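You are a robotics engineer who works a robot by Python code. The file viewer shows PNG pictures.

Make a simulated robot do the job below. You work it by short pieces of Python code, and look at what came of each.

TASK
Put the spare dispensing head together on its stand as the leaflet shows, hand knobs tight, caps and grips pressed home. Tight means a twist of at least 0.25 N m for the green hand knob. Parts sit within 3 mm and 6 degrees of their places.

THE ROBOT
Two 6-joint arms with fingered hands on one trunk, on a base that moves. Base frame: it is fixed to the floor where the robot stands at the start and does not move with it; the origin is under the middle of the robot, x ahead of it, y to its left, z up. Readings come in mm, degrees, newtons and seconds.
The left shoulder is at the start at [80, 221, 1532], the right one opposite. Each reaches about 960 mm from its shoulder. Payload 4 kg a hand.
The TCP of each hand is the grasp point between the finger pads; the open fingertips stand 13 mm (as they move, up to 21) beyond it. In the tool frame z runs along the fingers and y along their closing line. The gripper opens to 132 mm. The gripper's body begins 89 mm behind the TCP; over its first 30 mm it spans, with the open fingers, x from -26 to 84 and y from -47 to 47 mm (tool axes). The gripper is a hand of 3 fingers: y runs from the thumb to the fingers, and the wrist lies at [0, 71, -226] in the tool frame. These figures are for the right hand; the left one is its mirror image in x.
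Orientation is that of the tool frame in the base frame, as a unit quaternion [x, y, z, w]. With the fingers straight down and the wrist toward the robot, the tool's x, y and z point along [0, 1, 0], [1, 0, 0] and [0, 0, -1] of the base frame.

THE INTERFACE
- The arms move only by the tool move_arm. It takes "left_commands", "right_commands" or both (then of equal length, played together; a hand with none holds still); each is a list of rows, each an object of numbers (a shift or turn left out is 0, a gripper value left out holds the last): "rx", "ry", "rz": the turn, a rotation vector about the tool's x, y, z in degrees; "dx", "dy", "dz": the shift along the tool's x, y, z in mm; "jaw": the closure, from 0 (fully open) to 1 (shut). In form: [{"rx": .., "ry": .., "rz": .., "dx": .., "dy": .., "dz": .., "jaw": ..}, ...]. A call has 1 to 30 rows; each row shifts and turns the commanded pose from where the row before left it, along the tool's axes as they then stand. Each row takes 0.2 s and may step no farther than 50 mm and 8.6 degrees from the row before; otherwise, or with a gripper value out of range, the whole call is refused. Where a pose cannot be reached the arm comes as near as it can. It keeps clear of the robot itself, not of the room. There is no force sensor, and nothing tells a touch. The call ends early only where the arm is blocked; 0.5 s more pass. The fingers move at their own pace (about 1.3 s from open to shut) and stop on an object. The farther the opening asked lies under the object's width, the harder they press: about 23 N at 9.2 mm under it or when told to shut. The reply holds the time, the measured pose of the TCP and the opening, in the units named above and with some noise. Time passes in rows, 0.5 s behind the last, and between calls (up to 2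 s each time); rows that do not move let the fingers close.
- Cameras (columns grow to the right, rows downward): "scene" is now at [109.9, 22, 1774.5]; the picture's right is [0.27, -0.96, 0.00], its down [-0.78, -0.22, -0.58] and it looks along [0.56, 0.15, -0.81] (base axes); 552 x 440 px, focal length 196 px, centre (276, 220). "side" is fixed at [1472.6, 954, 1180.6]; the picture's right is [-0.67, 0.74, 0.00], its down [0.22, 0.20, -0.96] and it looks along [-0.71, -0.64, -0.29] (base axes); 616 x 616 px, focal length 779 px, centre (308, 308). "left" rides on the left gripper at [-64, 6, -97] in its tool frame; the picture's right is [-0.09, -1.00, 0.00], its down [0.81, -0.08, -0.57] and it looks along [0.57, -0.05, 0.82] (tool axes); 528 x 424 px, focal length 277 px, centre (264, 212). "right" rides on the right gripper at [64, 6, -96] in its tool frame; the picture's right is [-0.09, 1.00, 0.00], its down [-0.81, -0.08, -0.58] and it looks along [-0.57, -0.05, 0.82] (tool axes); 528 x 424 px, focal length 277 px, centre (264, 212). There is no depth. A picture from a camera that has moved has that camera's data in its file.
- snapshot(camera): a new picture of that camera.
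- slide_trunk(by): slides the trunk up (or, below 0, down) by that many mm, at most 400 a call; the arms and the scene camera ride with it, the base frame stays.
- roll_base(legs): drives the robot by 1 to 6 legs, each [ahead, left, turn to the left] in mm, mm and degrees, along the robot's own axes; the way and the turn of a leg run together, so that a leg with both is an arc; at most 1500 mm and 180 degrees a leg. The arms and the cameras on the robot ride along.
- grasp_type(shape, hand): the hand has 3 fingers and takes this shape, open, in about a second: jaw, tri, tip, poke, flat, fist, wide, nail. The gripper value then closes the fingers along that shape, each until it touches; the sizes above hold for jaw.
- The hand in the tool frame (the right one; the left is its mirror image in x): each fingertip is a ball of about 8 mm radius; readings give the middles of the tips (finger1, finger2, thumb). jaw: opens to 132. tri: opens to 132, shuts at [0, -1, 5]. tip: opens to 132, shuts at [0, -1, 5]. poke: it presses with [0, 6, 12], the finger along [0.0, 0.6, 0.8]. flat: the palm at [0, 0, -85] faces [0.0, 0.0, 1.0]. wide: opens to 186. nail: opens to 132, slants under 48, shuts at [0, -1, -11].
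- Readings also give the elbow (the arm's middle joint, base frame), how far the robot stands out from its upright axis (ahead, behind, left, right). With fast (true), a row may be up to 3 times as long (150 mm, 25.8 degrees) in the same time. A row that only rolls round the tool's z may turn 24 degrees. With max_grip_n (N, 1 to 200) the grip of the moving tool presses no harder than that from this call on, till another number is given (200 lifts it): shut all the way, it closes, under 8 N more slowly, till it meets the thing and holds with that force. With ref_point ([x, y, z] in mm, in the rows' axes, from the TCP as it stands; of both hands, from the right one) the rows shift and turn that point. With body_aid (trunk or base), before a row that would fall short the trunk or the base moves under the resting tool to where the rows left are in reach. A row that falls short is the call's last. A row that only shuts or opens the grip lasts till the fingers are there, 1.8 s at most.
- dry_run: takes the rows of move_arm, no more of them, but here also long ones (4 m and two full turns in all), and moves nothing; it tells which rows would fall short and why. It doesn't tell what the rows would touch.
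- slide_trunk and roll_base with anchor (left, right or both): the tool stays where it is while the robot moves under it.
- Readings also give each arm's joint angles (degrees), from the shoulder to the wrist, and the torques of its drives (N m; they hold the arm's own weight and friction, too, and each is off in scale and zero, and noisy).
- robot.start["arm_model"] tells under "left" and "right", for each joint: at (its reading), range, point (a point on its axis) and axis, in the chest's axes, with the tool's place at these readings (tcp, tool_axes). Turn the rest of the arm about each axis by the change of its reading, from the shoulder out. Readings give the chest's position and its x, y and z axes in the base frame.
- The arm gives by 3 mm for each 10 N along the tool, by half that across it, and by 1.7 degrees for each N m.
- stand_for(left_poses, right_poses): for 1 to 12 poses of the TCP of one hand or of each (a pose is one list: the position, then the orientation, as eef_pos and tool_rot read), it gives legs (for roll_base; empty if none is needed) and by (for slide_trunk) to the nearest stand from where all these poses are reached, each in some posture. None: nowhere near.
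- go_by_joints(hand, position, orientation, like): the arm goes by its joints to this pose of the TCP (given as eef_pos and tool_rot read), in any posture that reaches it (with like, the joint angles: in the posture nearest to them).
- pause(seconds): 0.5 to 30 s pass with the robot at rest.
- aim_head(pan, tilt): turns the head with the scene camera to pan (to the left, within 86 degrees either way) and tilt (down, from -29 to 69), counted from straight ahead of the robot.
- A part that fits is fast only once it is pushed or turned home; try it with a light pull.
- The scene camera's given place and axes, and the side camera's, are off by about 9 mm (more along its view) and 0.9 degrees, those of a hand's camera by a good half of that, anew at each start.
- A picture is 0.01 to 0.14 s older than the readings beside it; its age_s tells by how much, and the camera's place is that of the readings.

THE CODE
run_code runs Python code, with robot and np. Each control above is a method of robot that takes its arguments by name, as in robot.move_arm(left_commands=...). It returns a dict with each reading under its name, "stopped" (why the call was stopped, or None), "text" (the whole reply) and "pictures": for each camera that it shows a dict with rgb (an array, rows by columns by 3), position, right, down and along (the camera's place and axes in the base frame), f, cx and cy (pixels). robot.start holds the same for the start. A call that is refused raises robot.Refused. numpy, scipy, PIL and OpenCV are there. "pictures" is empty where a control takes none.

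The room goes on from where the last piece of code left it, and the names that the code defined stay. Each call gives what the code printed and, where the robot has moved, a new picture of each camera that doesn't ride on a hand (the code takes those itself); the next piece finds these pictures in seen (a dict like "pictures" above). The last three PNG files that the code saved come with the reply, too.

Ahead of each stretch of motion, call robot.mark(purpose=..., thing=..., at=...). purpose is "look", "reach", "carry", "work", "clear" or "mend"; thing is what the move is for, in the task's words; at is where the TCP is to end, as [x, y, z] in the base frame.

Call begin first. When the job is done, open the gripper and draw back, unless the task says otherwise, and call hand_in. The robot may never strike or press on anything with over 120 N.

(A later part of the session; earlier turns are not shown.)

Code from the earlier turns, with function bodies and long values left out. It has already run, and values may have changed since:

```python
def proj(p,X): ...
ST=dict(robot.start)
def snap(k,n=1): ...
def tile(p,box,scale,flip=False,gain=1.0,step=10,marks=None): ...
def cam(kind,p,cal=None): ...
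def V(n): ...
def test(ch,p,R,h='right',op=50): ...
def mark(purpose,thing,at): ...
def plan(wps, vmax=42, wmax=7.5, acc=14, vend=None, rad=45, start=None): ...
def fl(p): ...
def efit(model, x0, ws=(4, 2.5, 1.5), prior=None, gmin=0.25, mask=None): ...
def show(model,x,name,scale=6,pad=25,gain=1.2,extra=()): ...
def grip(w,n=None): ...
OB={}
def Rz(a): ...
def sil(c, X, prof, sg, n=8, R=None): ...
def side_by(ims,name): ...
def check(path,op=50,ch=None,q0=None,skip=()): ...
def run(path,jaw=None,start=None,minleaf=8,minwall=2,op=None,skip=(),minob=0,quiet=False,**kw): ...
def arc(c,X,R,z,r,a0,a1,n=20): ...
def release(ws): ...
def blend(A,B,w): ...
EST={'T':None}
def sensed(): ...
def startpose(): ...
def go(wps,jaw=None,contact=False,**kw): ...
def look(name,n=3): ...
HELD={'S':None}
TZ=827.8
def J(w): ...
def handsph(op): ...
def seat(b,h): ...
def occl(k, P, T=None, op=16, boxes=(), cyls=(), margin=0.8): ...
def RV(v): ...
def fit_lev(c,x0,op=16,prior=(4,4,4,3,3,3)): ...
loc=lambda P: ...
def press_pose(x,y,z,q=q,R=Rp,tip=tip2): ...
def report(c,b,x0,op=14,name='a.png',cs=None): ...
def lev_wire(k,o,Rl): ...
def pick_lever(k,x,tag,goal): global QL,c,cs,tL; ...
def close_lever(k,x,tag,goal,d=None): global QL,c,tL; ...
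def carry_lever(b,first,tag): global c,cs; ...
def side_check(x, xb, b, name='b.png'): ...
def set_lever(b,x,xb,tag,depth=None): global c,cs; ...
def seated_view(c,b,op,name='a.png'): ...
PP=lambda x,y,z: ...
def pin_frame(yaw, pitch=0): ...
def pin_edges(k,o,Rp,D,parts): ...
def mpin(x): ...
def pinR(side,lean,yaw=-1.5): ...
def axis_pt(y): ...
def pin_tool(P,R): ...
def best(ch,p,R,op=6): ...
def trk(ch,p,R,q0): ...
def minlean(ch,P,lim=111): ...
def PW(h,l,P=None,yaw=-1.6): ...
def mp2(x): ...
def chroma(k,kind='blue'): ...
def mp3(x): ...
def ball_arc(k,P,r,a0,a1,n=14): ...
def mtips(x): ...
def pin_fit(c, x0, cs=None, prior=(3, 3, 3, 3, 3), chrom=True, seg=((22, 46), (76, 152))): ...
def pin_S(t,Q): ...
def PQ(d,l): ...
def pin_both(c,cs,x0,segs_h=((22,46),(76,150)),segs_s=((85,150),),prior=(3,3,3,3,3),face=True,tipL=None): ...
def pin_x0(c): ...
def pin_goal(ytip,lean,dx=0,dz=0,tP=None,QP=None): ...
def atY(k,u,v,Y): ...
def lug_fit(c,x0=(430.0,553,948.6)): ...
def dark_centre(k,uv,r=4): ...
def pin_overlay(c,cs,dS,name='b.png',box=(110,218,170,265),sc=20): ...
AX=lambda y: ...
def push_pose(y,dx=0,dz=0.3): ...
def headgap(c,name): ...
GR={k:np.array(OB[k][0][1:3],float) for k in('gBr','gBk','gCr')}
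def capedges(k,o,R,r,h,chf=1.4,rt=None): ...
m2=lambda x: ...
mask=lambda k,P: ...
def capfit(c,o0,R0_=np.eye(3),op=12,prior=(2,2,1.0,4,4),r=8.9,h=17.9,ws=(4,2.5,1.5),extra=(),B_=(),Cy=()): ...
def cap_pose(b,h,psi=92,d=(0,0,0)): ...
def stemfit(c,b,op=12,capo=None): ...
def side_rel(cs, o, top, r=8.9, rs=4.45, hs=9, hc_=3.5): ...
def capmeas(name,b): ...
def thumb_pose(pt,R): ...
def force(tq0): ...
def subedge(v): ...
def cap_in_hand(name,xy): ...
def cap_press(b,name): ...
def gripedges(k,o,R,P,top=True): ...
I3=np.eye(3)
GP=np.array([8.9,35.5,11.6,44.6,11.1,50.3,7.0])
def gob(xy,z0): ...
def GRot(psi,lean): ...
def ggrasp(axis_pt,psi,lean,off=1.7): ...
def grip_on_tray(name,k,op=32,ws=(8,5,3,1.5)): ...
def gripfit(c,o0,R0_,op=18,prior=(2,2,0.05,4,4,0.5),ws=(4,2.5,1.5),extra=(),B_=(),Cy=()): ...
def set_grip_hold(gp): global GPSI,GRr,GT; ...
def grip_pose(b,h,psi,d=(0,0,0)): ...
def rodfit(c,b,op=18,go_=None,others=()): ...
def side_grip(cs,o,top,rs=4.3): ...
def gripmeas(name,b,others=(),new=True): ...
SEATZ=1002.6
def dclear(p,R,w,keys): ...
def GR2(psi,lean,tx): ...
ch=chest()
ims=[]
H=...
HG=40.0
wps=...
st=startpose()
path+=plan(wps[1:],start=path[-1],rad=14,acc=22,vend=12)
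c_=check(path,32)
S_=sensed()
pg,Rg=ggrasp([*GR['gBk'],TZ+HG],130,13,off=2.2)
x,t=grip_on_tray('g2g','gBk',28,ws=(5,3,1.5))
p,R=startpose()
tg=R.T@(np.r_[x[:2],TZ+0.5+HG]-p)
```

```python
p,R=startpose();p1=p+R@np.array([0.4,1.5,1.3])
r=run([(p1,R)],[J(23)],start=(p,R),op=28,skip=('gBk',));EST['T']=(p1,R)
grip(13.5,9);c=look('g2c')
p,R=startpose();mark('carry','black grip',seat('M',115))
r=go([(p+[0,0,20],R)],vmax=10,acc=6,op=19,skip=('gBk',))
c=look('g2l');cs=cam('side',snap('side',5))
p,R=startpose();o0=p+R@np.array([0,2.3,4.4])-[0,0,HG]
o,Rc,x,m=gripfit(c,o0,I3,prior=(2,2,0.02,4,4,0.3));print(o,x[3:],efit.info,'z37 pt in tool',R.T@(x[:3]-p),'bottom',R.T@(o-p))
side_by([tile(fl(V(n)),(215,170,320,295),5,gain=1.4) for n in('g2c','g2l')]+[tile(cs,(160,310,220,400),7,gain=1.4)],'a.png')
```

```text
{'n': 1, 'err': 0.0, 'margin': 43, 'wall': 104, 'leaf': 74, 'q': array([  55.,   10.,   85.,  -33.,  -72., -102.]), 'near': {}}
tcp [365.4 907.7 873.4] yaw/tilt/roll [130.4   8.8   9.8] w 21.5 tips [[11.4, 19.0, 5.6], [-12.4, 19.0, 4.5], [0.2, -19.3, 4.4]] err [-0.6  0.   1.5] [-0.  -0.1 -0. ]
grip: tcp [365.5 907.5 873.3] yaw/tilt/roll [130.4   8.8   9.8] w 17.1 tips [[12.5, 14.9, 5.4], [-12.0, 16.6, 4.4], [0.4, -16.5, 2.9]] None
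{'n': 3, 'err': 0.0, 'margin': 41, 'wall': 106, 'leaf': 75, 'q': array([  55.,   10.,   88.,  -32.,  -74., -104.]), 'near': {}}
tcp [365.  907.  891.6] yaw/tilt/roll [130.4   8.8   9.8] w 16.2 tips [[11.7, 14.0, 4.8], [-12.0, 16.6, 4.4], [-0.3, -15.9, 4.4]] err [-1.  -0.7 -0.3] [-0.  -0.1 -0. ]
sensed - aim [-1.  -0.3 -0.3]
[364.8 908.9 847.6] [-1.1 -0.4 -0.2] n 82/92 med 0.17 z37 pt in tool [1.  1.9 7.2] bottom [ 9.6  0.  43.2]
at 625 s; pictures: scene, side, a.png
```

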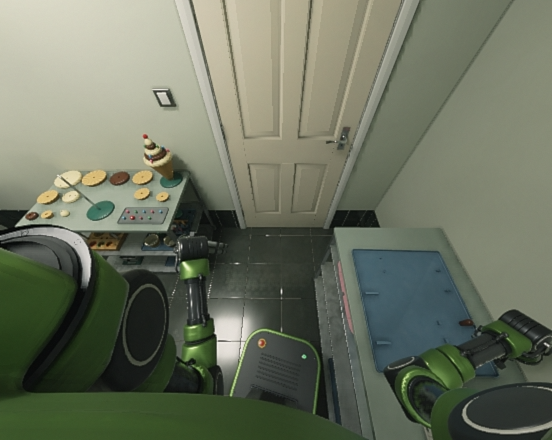

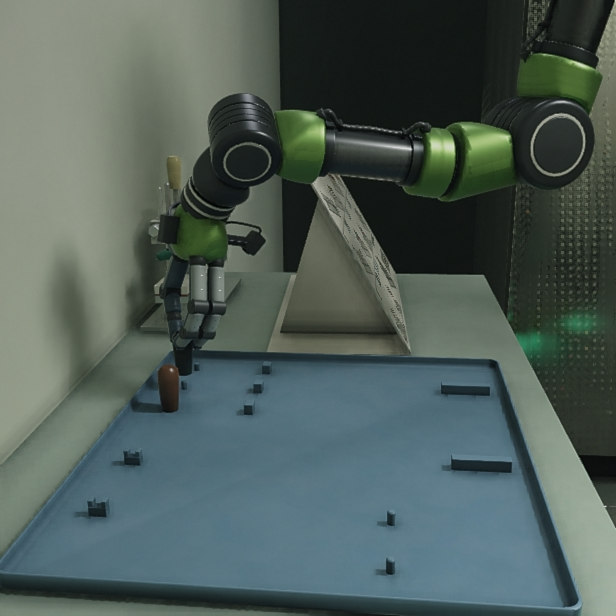

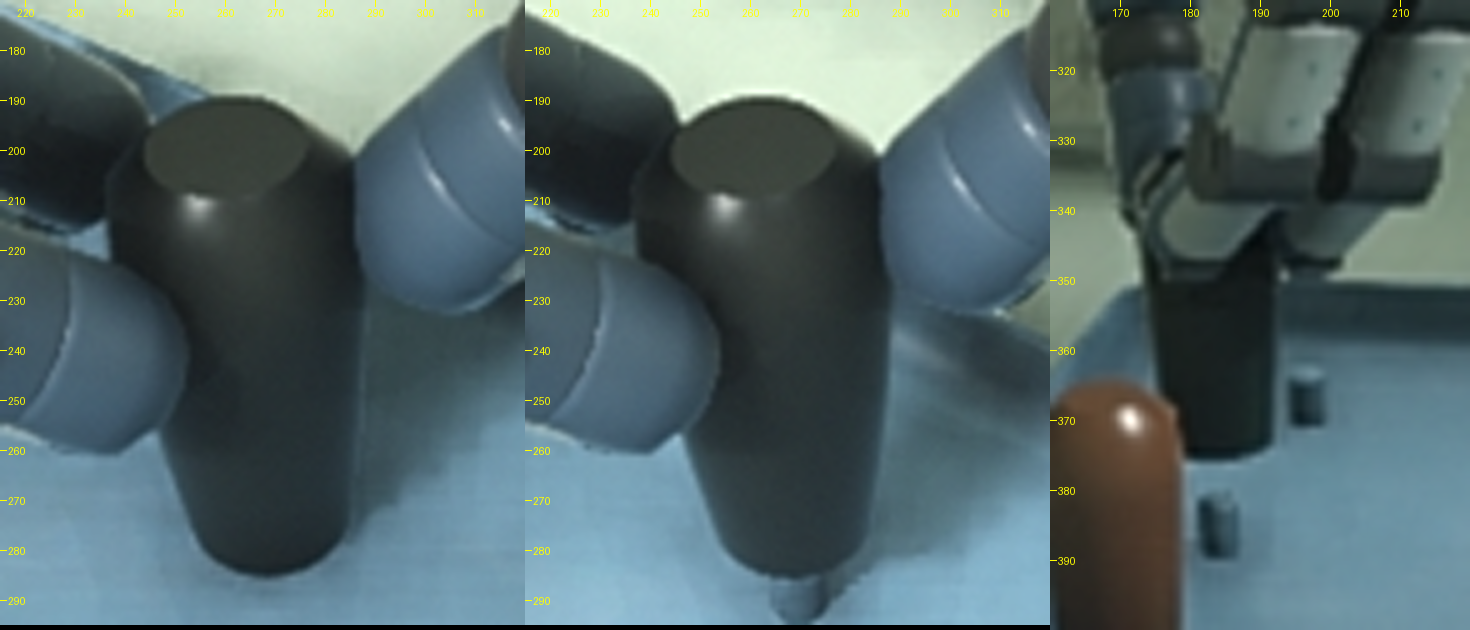

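```python
OB.pop('gBk');set_grip_hold([0.8,1.9,7.2]);print(GT,GPSI)
p,R=startpose();ph,Rh=grip_pose('M',6.5,115,d=(-0.8,0.3,0))
wps=[(p+[4,-8,50],R),(np.array([420,760,1042.]),Rz(120-GPSI)@GRr),(np.array([446,630,1080.]),Rh),(ph+[-5,16,9],Rh),(ph,Rh)]
st=startpose();path=plan(wps,start=st,vmax=40,acc=10,vend=8,rad=35);c_=check(path,18);print(len(path),c_,check.tr[:,7].round())
assert c_['margin']>=6 and min(c_['near'].values())>4 and c_['wall']>9
mark('carry','black grip',ph)
r=go(wps,vmax=40,acc=10,vend=8,op=18,rad=35)
c,cs,o,top=gripmeas('gM1','M',others=[np.r_[seat('R',0)[:2],SEATZ]])
side_by([tile(fl(c),(200,100,460,340),3.5,gain=1.4,step=20),tile(cs,(125,90,205,210),7,gain=1.4)],'b.png')
```

```text
[ 9.2  0.7 43.2] 130.44548997665748
15 {'n': 15, 'err': 0.0, 'margin': 12, 'wall': 14, 'leaf': 47, 'q': array([  95.,   33.,   84.,  -19.,  -81., -133.]), 'near': {'lvM': 6.0}} [39. 37. 34. 32. 30. 28. 26. 25. 25. 23. 19. 16. 14. 13. 12.]
{'n': 15, 'err': 0.0, 'margin': 12, 'wall': 14, 'leaf': 47, 'q': array([  95.,   33.,   84.,  -19.,  -81., -133.]), 'near': {'lvM': 6.0}}
tcp [ 466.2  548.7 1066.7] yaw/tilt/roll [115.1  10.8   7.4] w 16.4 tips [[11.7, 14.0, 4.8], [-12.0, 16.6, 4.4], [-0.3, -15.9, 4.4]] err [ 0.6 -1.3 -1.3] [0.2 0.3 0.1]
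sensed - aim [ 0.9 -0.9 -1.1]
grip tilt [ 0.5 -1.6] n 81/92 med 0.19 bottom in tool [ 7.9  0.5 43.5]
rod foot [466.7 553.2 971.5  -0.4   4. ] n 149/164 med 0.15
hand: grip - rod top [ 0.4 -0.8  4.7]  nominal [-0.8 -1.2  4.7]
side: across 1.61 up 3.16 tilts rod/grip (top to wall +) -0.2 -0.1 n 42/42 med 0.15 n 36/36 med 0.31
at 628 s; pictures: scene, side, a.png, b.png
```

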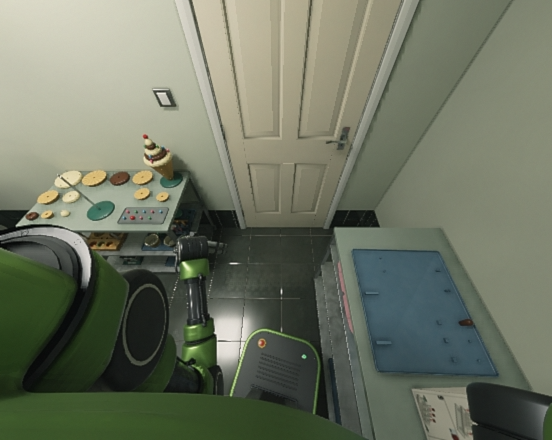

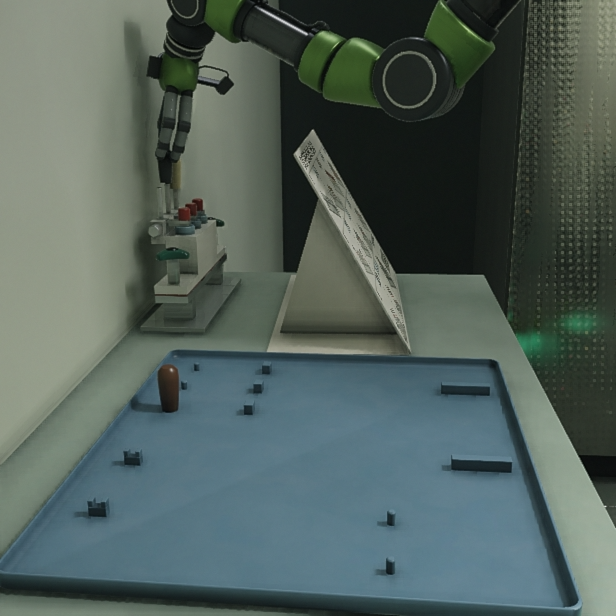

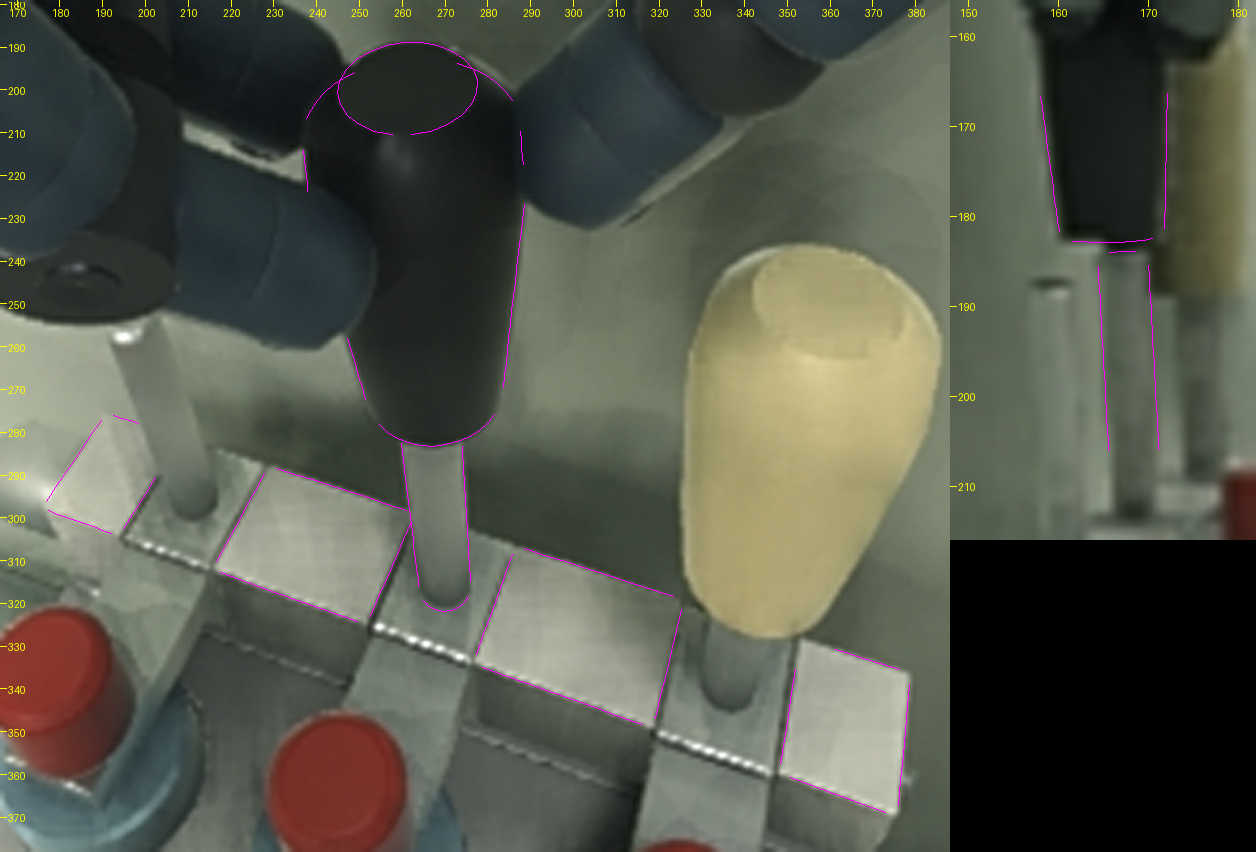

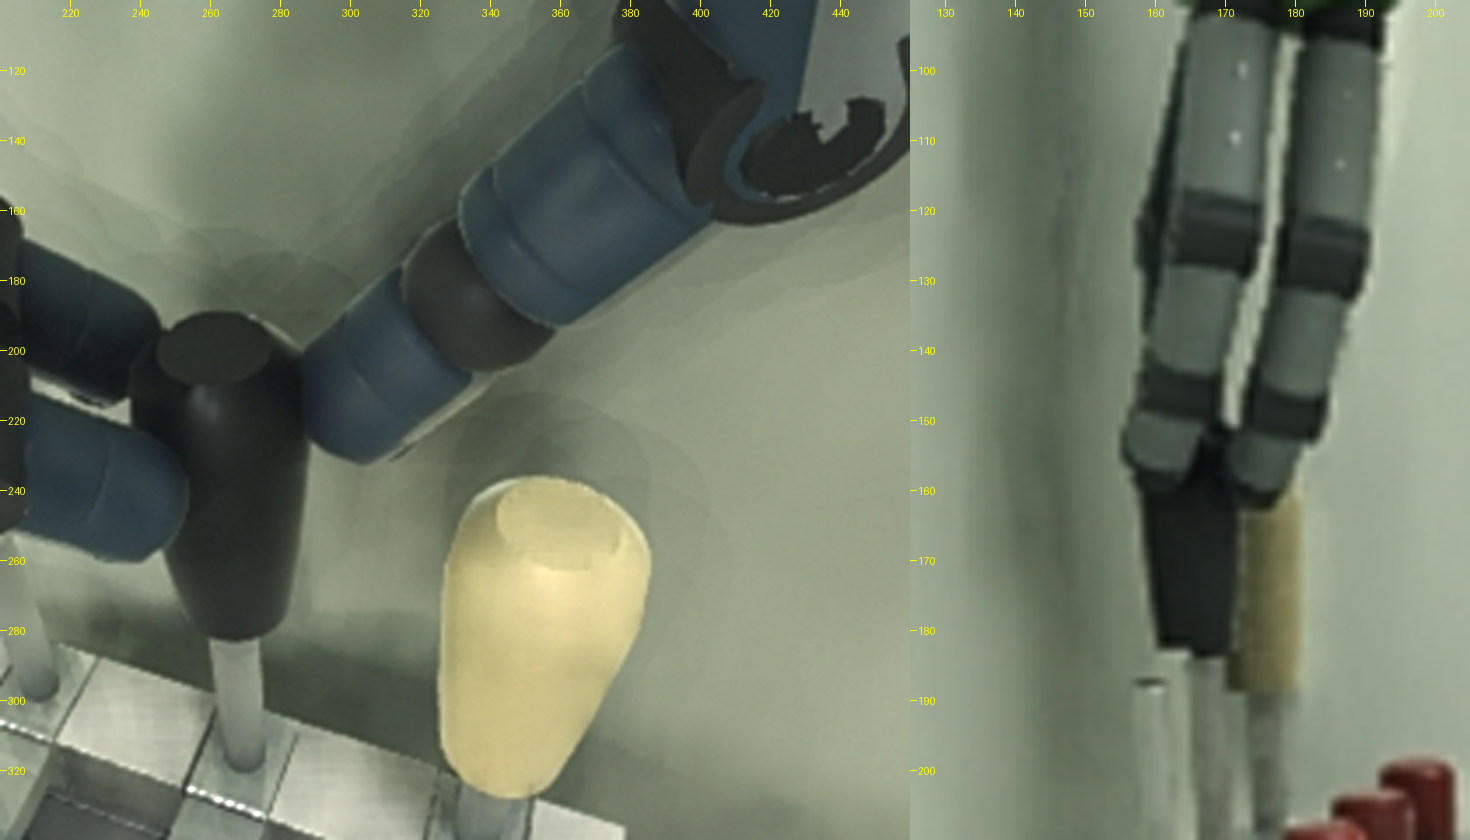

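```python
p,R=startpose();tq0=np.array(ST['right_joint torques'])
r=go([(p+[-1.6,0.1,0],R)],vmax=4,op=18,contact=True)
c,cs,o,top=gripmeas('gM2','M',others=[np.r_[seat('R',0)[:2],SEATZ]])
```

```text
{'n': 1, 'err': 0.0, 'margin': 12, 'wall': 15, 'leaf': 65, 'q': array([  95.,   33.,   84.,  -19.,  -81., -133.]), 'near': {'lvM': 5.2}}
tcp [ 464.   547.7 1065.8] yaw/tilt/roll [115.   10.9   7.3] w 16.4 tips [[11.7, 14.0, 4.8], [-12.0, 16.6, 4.4], [-0.3, -15.9, 4.4]] err [-0.6 -1.7 -1.4] [-0.  -0.  -0.1]
sensed - aim [-0.9 -1.4 -1.7]
grip tilt [ 0.5 -1.6] n 81/92 med 0.19 bottom in tool [ 7.9  0.5 43.5]
rod foot [466.8 553.4 971.3  -0.4   4. ] n 148/164 med 0.14
hand: grip - rod top [-1.2 -0.8  4.9]  nominal [-2.5 -1.2  4.9]
side: across 0.16 up 3.15 tilts rod/grip (top to wall +) -0.1 -0.8 n 42/42 med 0.15 n 36/36 med 0.28
at 630 s; pictures: scene, side, a.png
```

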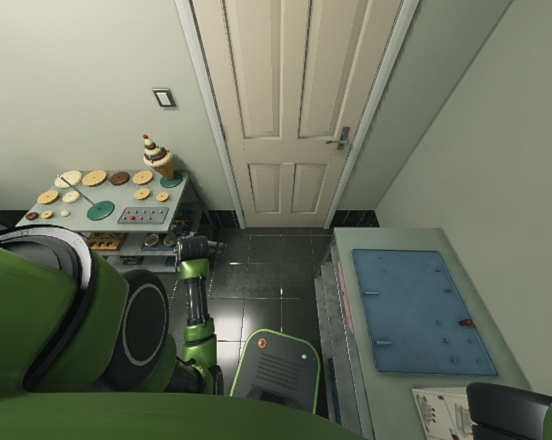

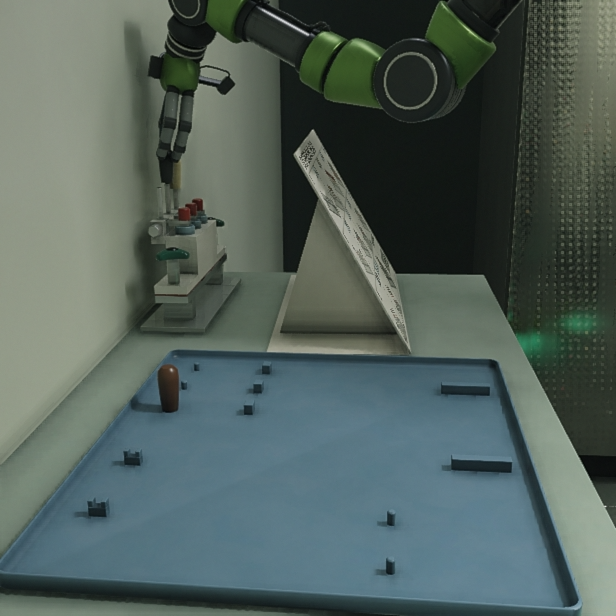

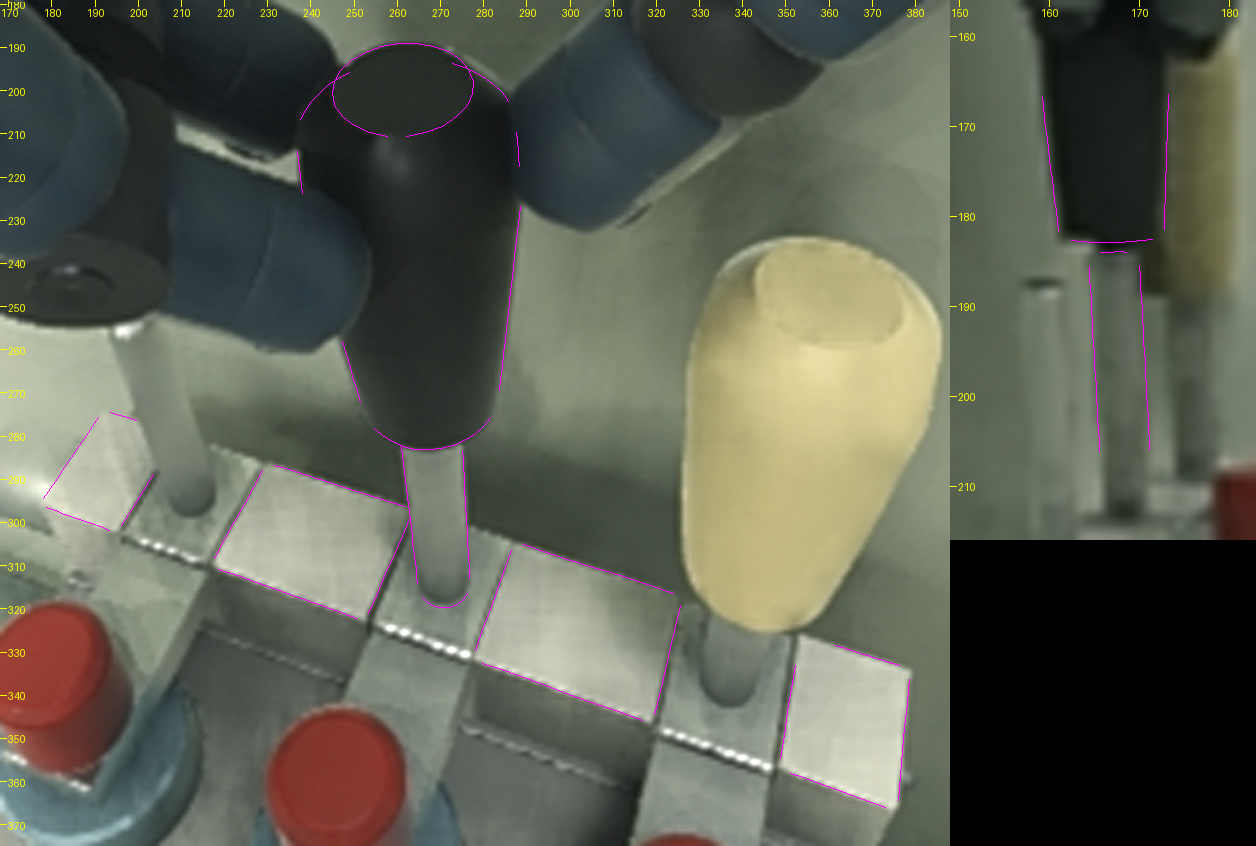

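```python
p,R=startpose()
mark('work','black grip',p+[0,0,-20])
r=go([(p+[0,0,-18],R)],vmax=6,op=17,contact=True,minob=-25,rad=1)
print('force',force(tq0))
c=look('gM3');cs=cam('side',snap('side',5))
side_by([tile(fl(c),(200,140,420,340),4,gain=1.4,step=20),tile(cs,(140,140,200,225),9,gain=1.4)],'a.png')
```

```text
{'n': 4, 'err': 0.0, 'margin': 12, 'wall': 15, 'leaf': 59, 'q': array([  95.,   32.,   83.,  -19.,  -79., -132.]), 'near': {'lvM': -11.6, 'tR': 0.9}}
tcp [ 465.1  550.  1049. ] yaw/tilt/roll [115.1  10.9   7.2] w 15.9 tips [[12.2, 12.9, 4.2], [-12.3, 13.9, 4.6], [-0.2, -15.1, 3.5]] err [ 0.5  0.7 -0.2] [-0.1 -0.1  0. ]
sensed - aim [0.4 0.  0.5]
force [-0.6 -0.2  3.1]
at 631 s; pictures: scene, side, a.png
```

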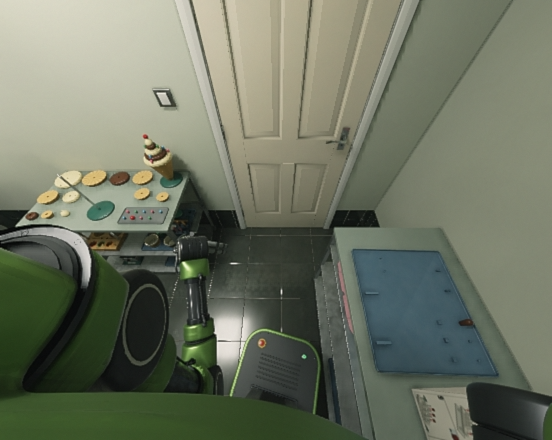

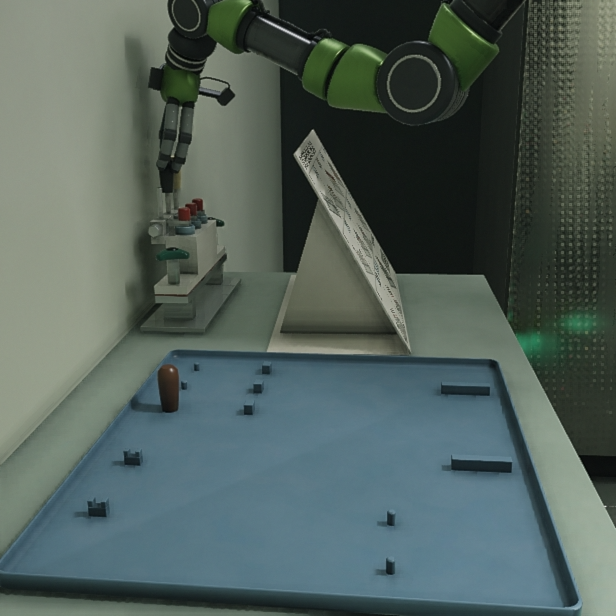

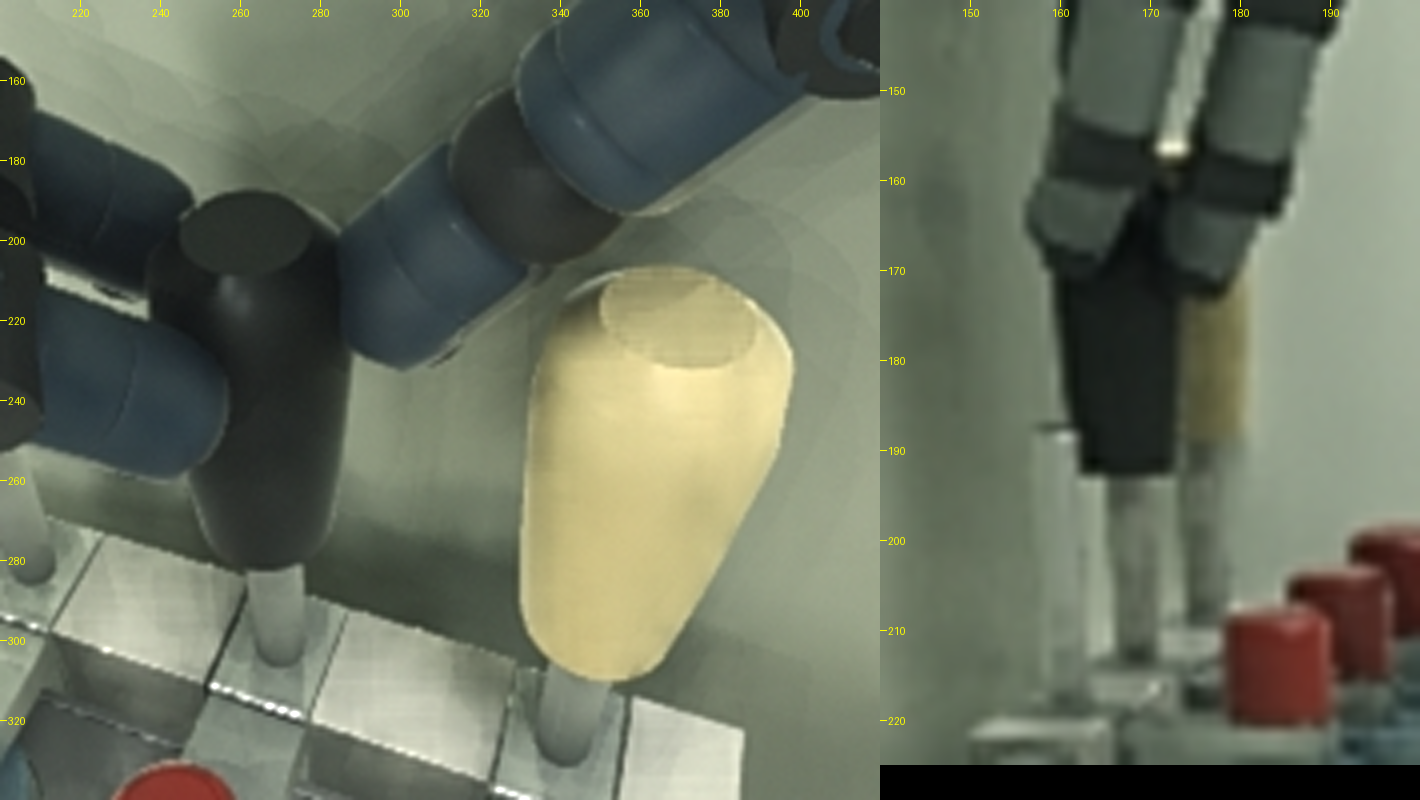

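```python
def grip_press(name,dz=15.0):
    global csA
    grip(8.0,22);p,R=startpose()
    r=go([(p+[-1.0,0,-dz],R)],vmax=6,op=15,contact=True,minob=-35,rad=1)
    F=force(tq0);print('force',F)
    c=look(name);csA=cam('side',snap('side',5))
    side_by([tile(fl(c),(200,140,420,340),4,gain=1.4,step=20),tile(csA,(140,140,200,225),9,gain=1.4)],'a.png');return p,R,F
PS,RS,F=grip_press('gM4')
```

```text
grip: tcp [ 464.7  550.4 1048.5] yaw/tilt/roll [115.   10.8   7.2] w 16.3 tips [[12.2, 12.9, 4.2], [-12.3, 13.9, 4.6], [-0.1, -13.4, 1.9]] None
{'n': 3, 'err': 0.0, 'margin': 12, 'wall': 15, 'leaf': 55, 'q': array([  95.,   31.,   81.,  -19.,  -77., -131.]), 'near': {'lvM': -11.9, 'tR': -5.8}}
tcp [ 463.9  549.4 1047.5] yaw/tilt/roll [115.   11.6   7.1] w 16.8 tips [[12.2, 12.9, 4.2], [-12.3, 13.9, 4.6], [-0.1, -13.4, 1.9]] err [ 0.3  0.  13.3] [-0.2 -0.8 -0. ]
sensed - aim [ 0.1 -0.  13.4]
force [ 1.2  0.9 23.7]
at 633 s; pictures: scene, side, a.png
```

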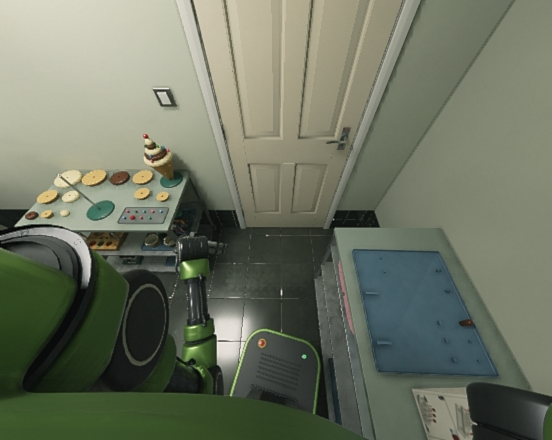

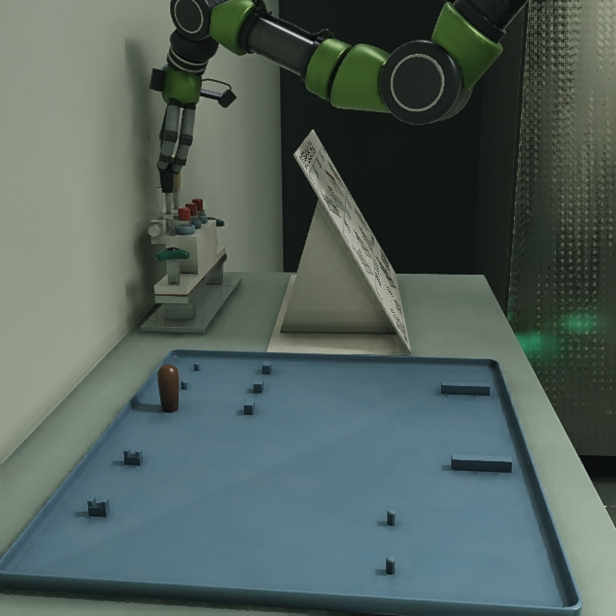

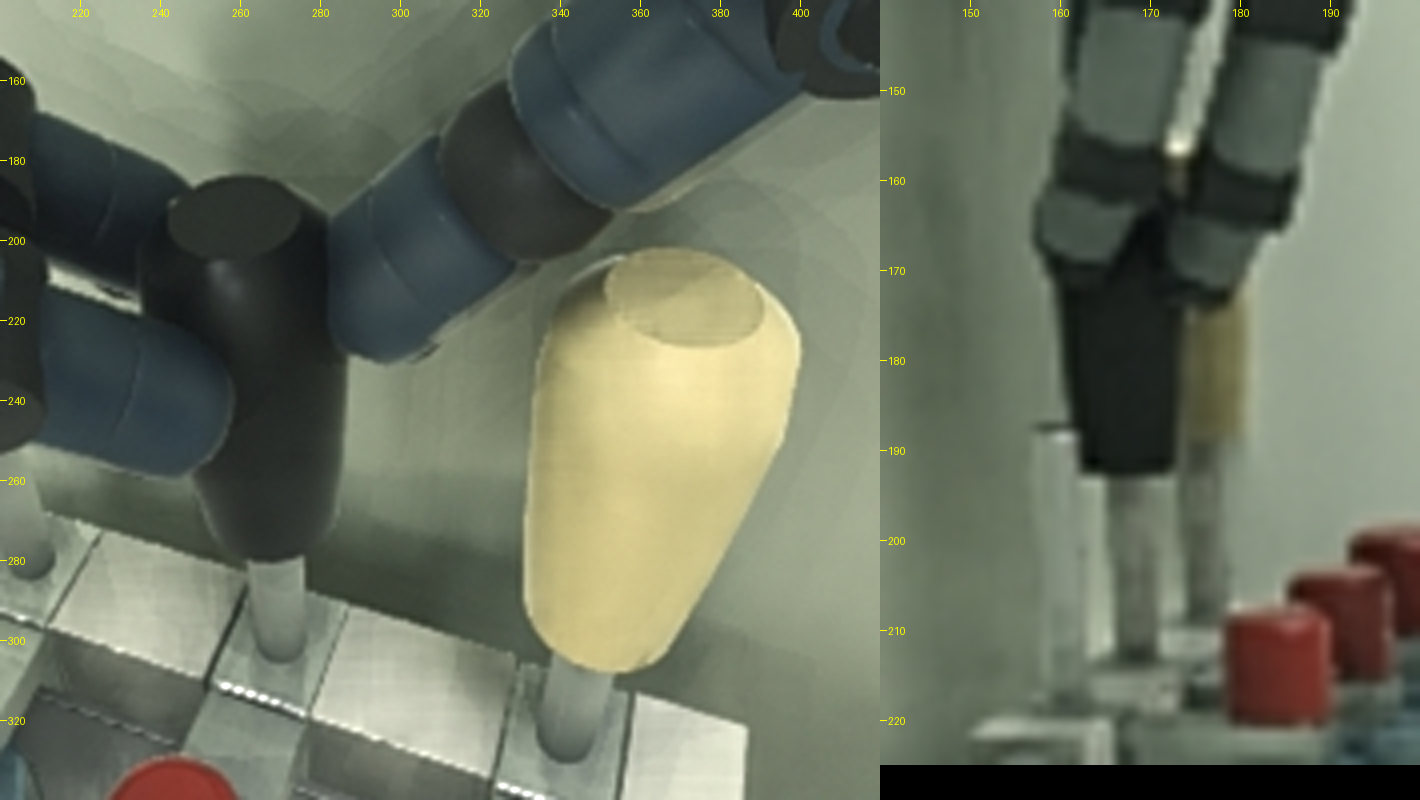

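```python
r=go([(PS+[-0.3,0,-0.3],RS)],vmax=8,op=15,contact=True,minob=-35,rad=1);print('force',force(tq0))
mark('clear','black grip',PS+[0,0,30]);release([24.5]);EST['T']=blend(startpose(),sensed(),0.6);HELD['S']=None
c=look('gM5');cs=cam('side',snap('side',5))
side_by([tile(fl(c),(200,140,420,340),4,gain=1.4,step=20),tile(cs,(140,140,200,225),9,gain=1.4)],'a.png')
```

```text
{'n': 2, 'err': 0.0, 'margin': 12, 'wall': 15, 'leaf': 60, 'q': array([  95.,   32.,   81.,  -19.,  -78., -132.]), 'near': {'lvM': -11.3, 'tR': -3.8}}
tcp [ 465.4  549.5 1048.3] yaw/tilt/roll [115.   10.7   7.3] w 16.3 tips [[12.2, 13.4, 4.7], [-12.3, 13.9, 4.6], [0.3, -11.4, 2.2]] err [ 1.1  0.2 -0.6] [ 0.   0.1 -0.1]
sensed - aim [ 0.5  0.3 -0.3]
force [ 0.2 -0.4  3.1]
open: tcp [ 465.1  549.7 1047.8] yaw/tilt/roll [115.   10.9   7.2] w 23.4 tips [[11.8, 17.5, 4.7], [-11.8, 17.7, 3.9], [0.4, -17.9, 1.3]]
at 634 s; pictures: scene, side, a.png
```

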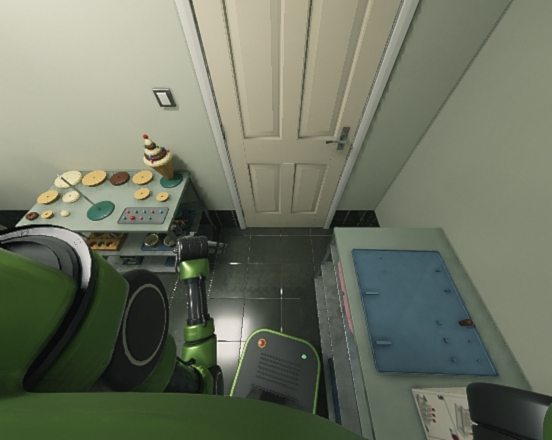

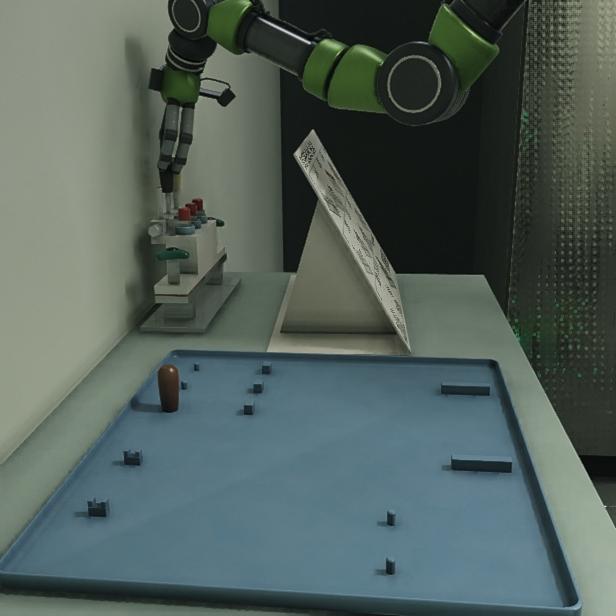

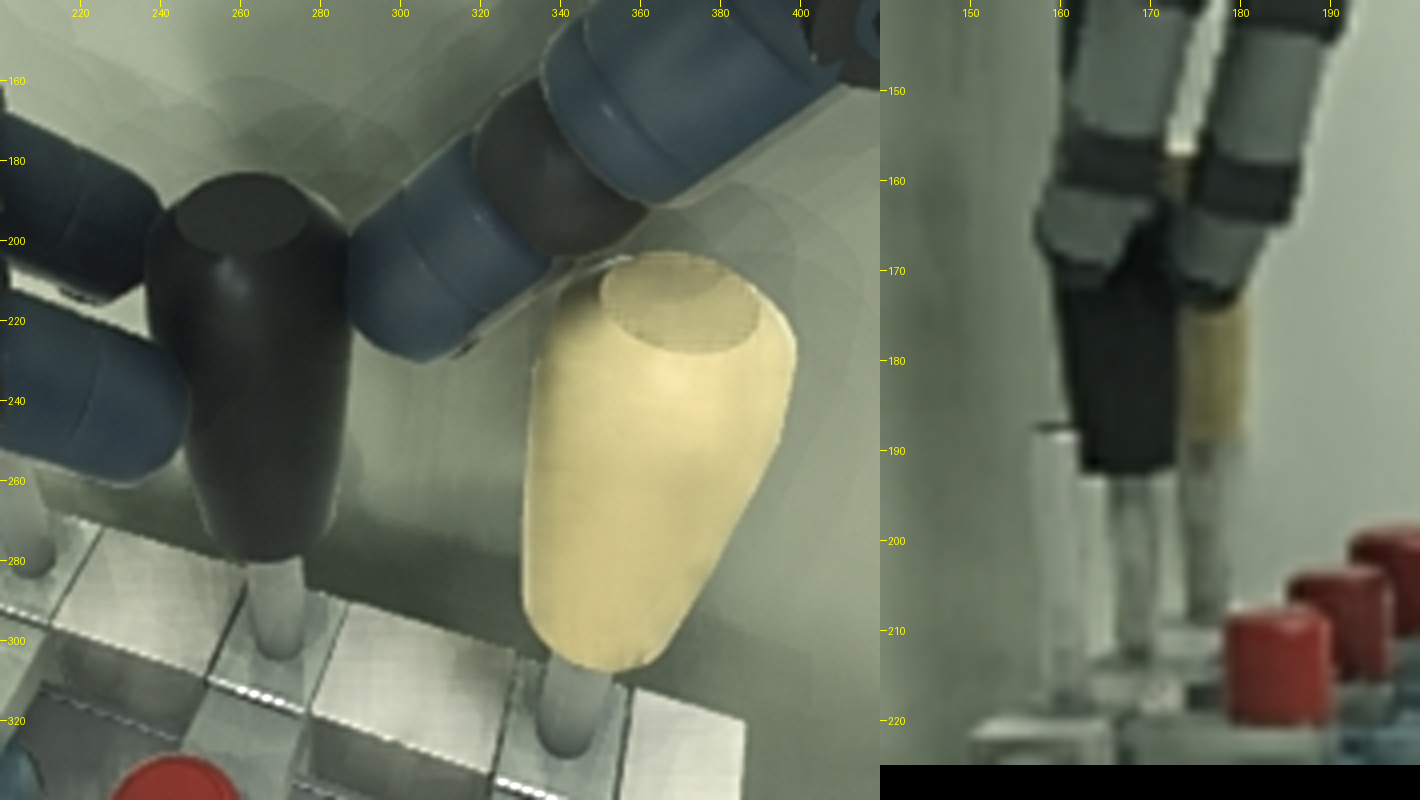

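```python
p,R=startpose();OB['tM']=gob(seat('M',0)[:2],SEATZ)
print([dclear(p,R,w,['tR']) for w in(20,24,28,32)])
release([28.5]);c=look('gM6')
side_by([tile(fl(V(n)),(220,160,400,300),4,gain=1.5,step=20) for n in('gM5','gM6')],'a.png')
```

```text
[np.float64(-0.0), np.float64(-0.5), np.float64(-1.3), np.float64(-2.0)]
open: tcp [ 465.4  550.1 1048.1] yaw/tilt/roll [115.   10.9   7.2] w 29.8 tips [[11.9, 22.1, 5.7], [-12.1, 21.9, 5.0], [0.0, -24.0, 5.5]]
at 635 s; pictures: scene, side, a.png
```

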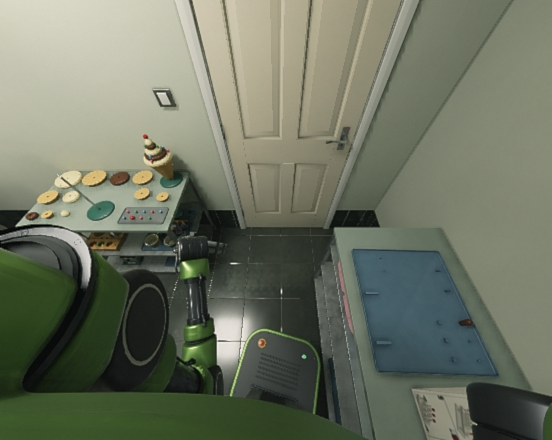

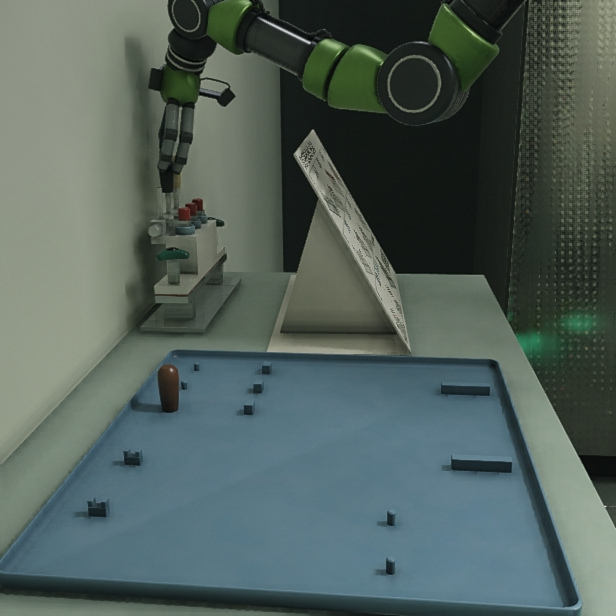

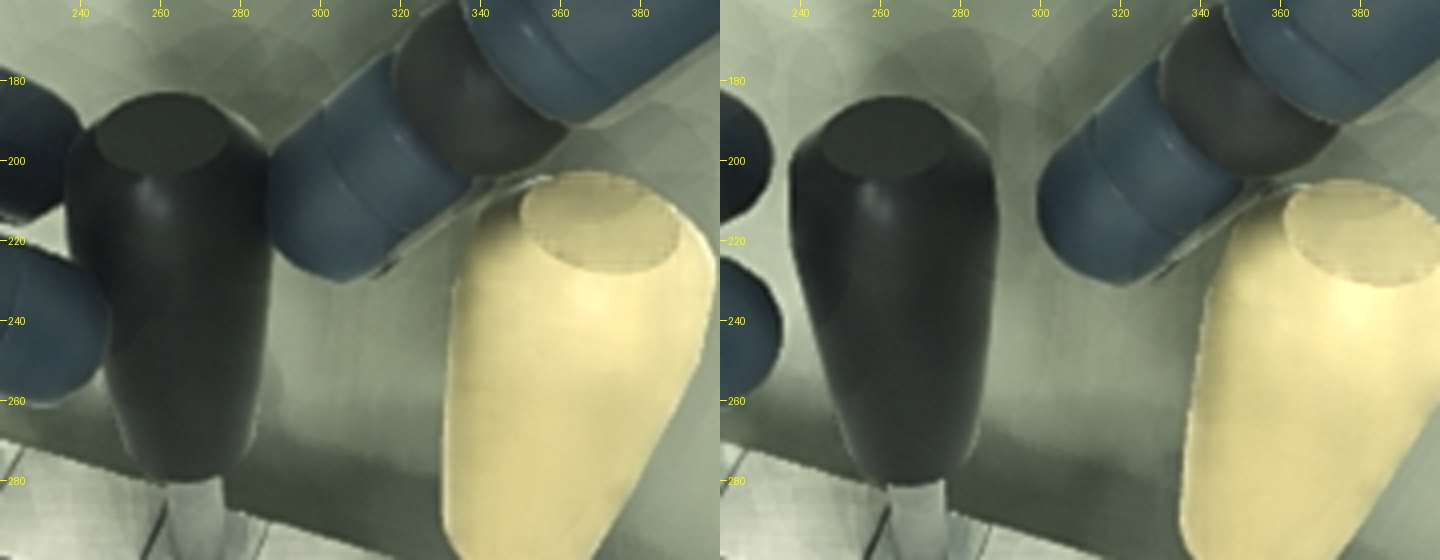

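```python
print('force',force(tq0))
def coax(c,b,op,show_=None):
    foot=seat(b,22.1)
    def m(x):
        Rr=RV([x[3],x[4],0]);f=np.array(x[:3]);Rg_=RV([x[5],x[6],0]);tp=f+Rr[:,2]*40;o=tp-Rg_[:,2]*x[7]
        M=[(c,sil(c,f,((1,4.05),(31,4.05)),sg,n=16,R=Rr)) for sg in(-1,1)]+[(c,arc(c,f,Rr,0,4.05,-60,60,8))]
        return M+gripedges(c,o,Rg_,GP+np.array([1,0,1,0,1,1,1])*x[8])
    Cy=[(np.r_[seat(b_,0)[:2],SEATZ],11.6,0,50) for b_ in'RML' if b_!=b and 't'+b_ in OB]
    def mask(k,P):
        ok=occl(k,P,c['tool'],op,[],Cy) if k['rgb'].shape[1]==528 else np.ones(len(P),bool)
        if P[:,2].max()<SEATZ+1.2 and P[:,2].min()<SEATZ-5:ok&=occl(k,P,None,op,[],[(np.r_[foot[:2],SEATZ],10.5,0,50)])
        return ok
    x=efit(m,[*foot,0,0,0,0,8,0],ws=(9,6,4,2.5,1.5,1.2),prior=[3,3,0.5,3,0.3,4,3,1,0.3],mask=mask,gmin=0.1)
    print(b,'foot',x[:3],'rod tilt',x[3:5],'grip tilt',x[5:7],x[7:],efit.info)
    if show_:show(lambda y:[(k,P[mask(k,P)]) for k,P in m(y) if mask(k,P).sum()>1],x,show_,scale=5,pad=12)
    return x
for n,s in(('gM2',None),('gM3',None),('gM5','a.png'),('gM6','b.png')):print(n,end=' ');coax(V(n),'R',24,s)
```

```text
force [ 0.1 -0.2  0.5]
gM2 R foot [462.8 509.6 977.3] rod tilt [-0.2 -0.1] grip tilt [ 0.1 -0.5] [7.3 0.1] n 124/132 med 0.23
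gM3 R foot [464.5 508.8 970.7] rod tilt [-0.2 -0.1] grip tilt [0.3 0.2] [5.7 0.4] n 108/132 med 0.18
gM5 R foot [463.6 509.3 974. ] rod tilt [-0.1 -0.1] grip tilt [-0.  -0.5] [6.8 0.2] n 121/132 med 0.22
gM6 R foot [464.9 508.2 970.7] rod tilt [ 1.8 -0.1] grip tilt [2.1 0.3] [5.8 0.4] n 108/132 med 0.21
at 635 s; pictures: a.png, b.png
```

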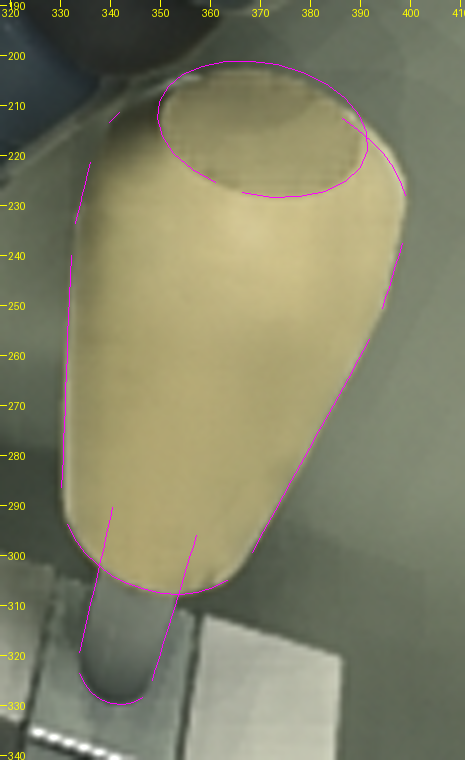

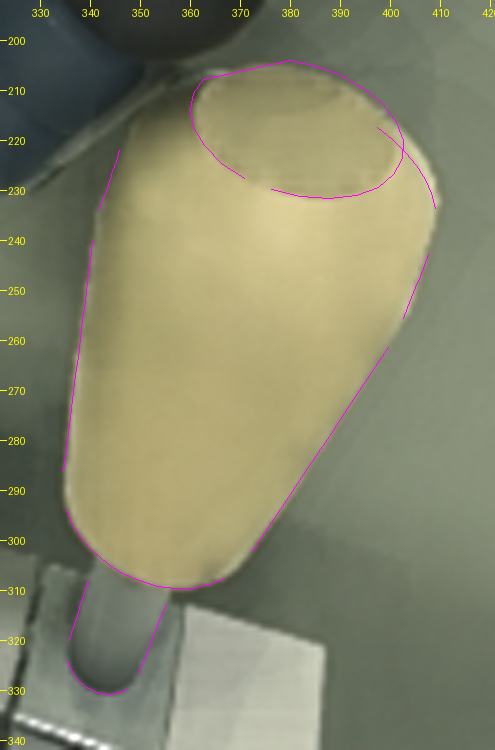

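```python
p,R=startpose();pg,Rg=ggrasp([*GR['gBr'],TZ+HG],126,13,off=2.2)
wps=[(p+[-1.5,1.5,32],R),(np.array([430,740,1060.]),GRot(117,13)),(pg+[8,-14,90],GRot(124,13)),(pg+[0,0,27],Rg)]
st=startpose();path=[(p+[-0.5,1.0,4],R),(p+[-0.7,1.2,14],R)];path+=plan(wps,start=path[-1],rad=10,acc=22,vend=12);c_=check(path,30);print(len(path),c_,check.tr[:,7].round())
print([(dclear(*q,29,['tM']),dclear(*q,29,['tR'])) for q in path[:6]])
assert c_['margin']>=5 and c_['leaf']>20 and c_['wall']>9
mark('reach','brown grip',pg)
r=run(path,[J(28.5)]*4+[J(32)]*(len(path)-4),start=st,op=30,minob=-3,max_grip_n=9);S_=sensed();EST['T']=blend(path[-1],S_,0.75);print(S_[0]-path[-1][0])
x,t=grip_on_tray('g3h','gBr')
```

```text
17 {'n': 17, 'err': 0.0, 'margin': 13, 'wall': 14, 'leaf': 56, 'q': array([ 48.,  15.,  83., -36., -81., -94.]), 'near': {'tR': 1.3, 'tM': 3.5}} [13. 13. 13. 16. 20. 24. 24. 23. 23. 24. 24. 25. 26. 26. 30. 33. 34.]
[(np.float64(3.1), np.float64(1.4)), (np.float64(6.8), np.float64(7.5)), (np.float64(15.6), np.float64(20.5)), (np.float64(12.5), np.float64(43.3)), (np.float64(36.7), np.float64(70.5)), (np.float64(64.3), np.float64(99.2))]
{'n': 17, 'err': 0.0, 'margin': 13, 'wall': 14, 'leaf': 56, 'q': array([ 48.,  15.,  83., -36., -81., -94.]), 'near': {'tR': 1.3, 'tM': 3.5}}
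tcp [368.  967.  899.9] yaw/tilt/roll [126.4   9.    9.4] w 33.4 tips [[11.7, 24.2, 4.8], [-11.9, 23.6, 5.2], [0.2, -25.0, 3.9]] err [-0.7 -1.2  0.9] [ 0.2  0.3 -0.1]
[-0.4 -0.5  1. ]
[368.6 970.   -0.3] n 92/92 med 0.13 grasp point in tool [ 6.3  0.3 34. ]
at 640 s; pictures: scene, side, a.png
```

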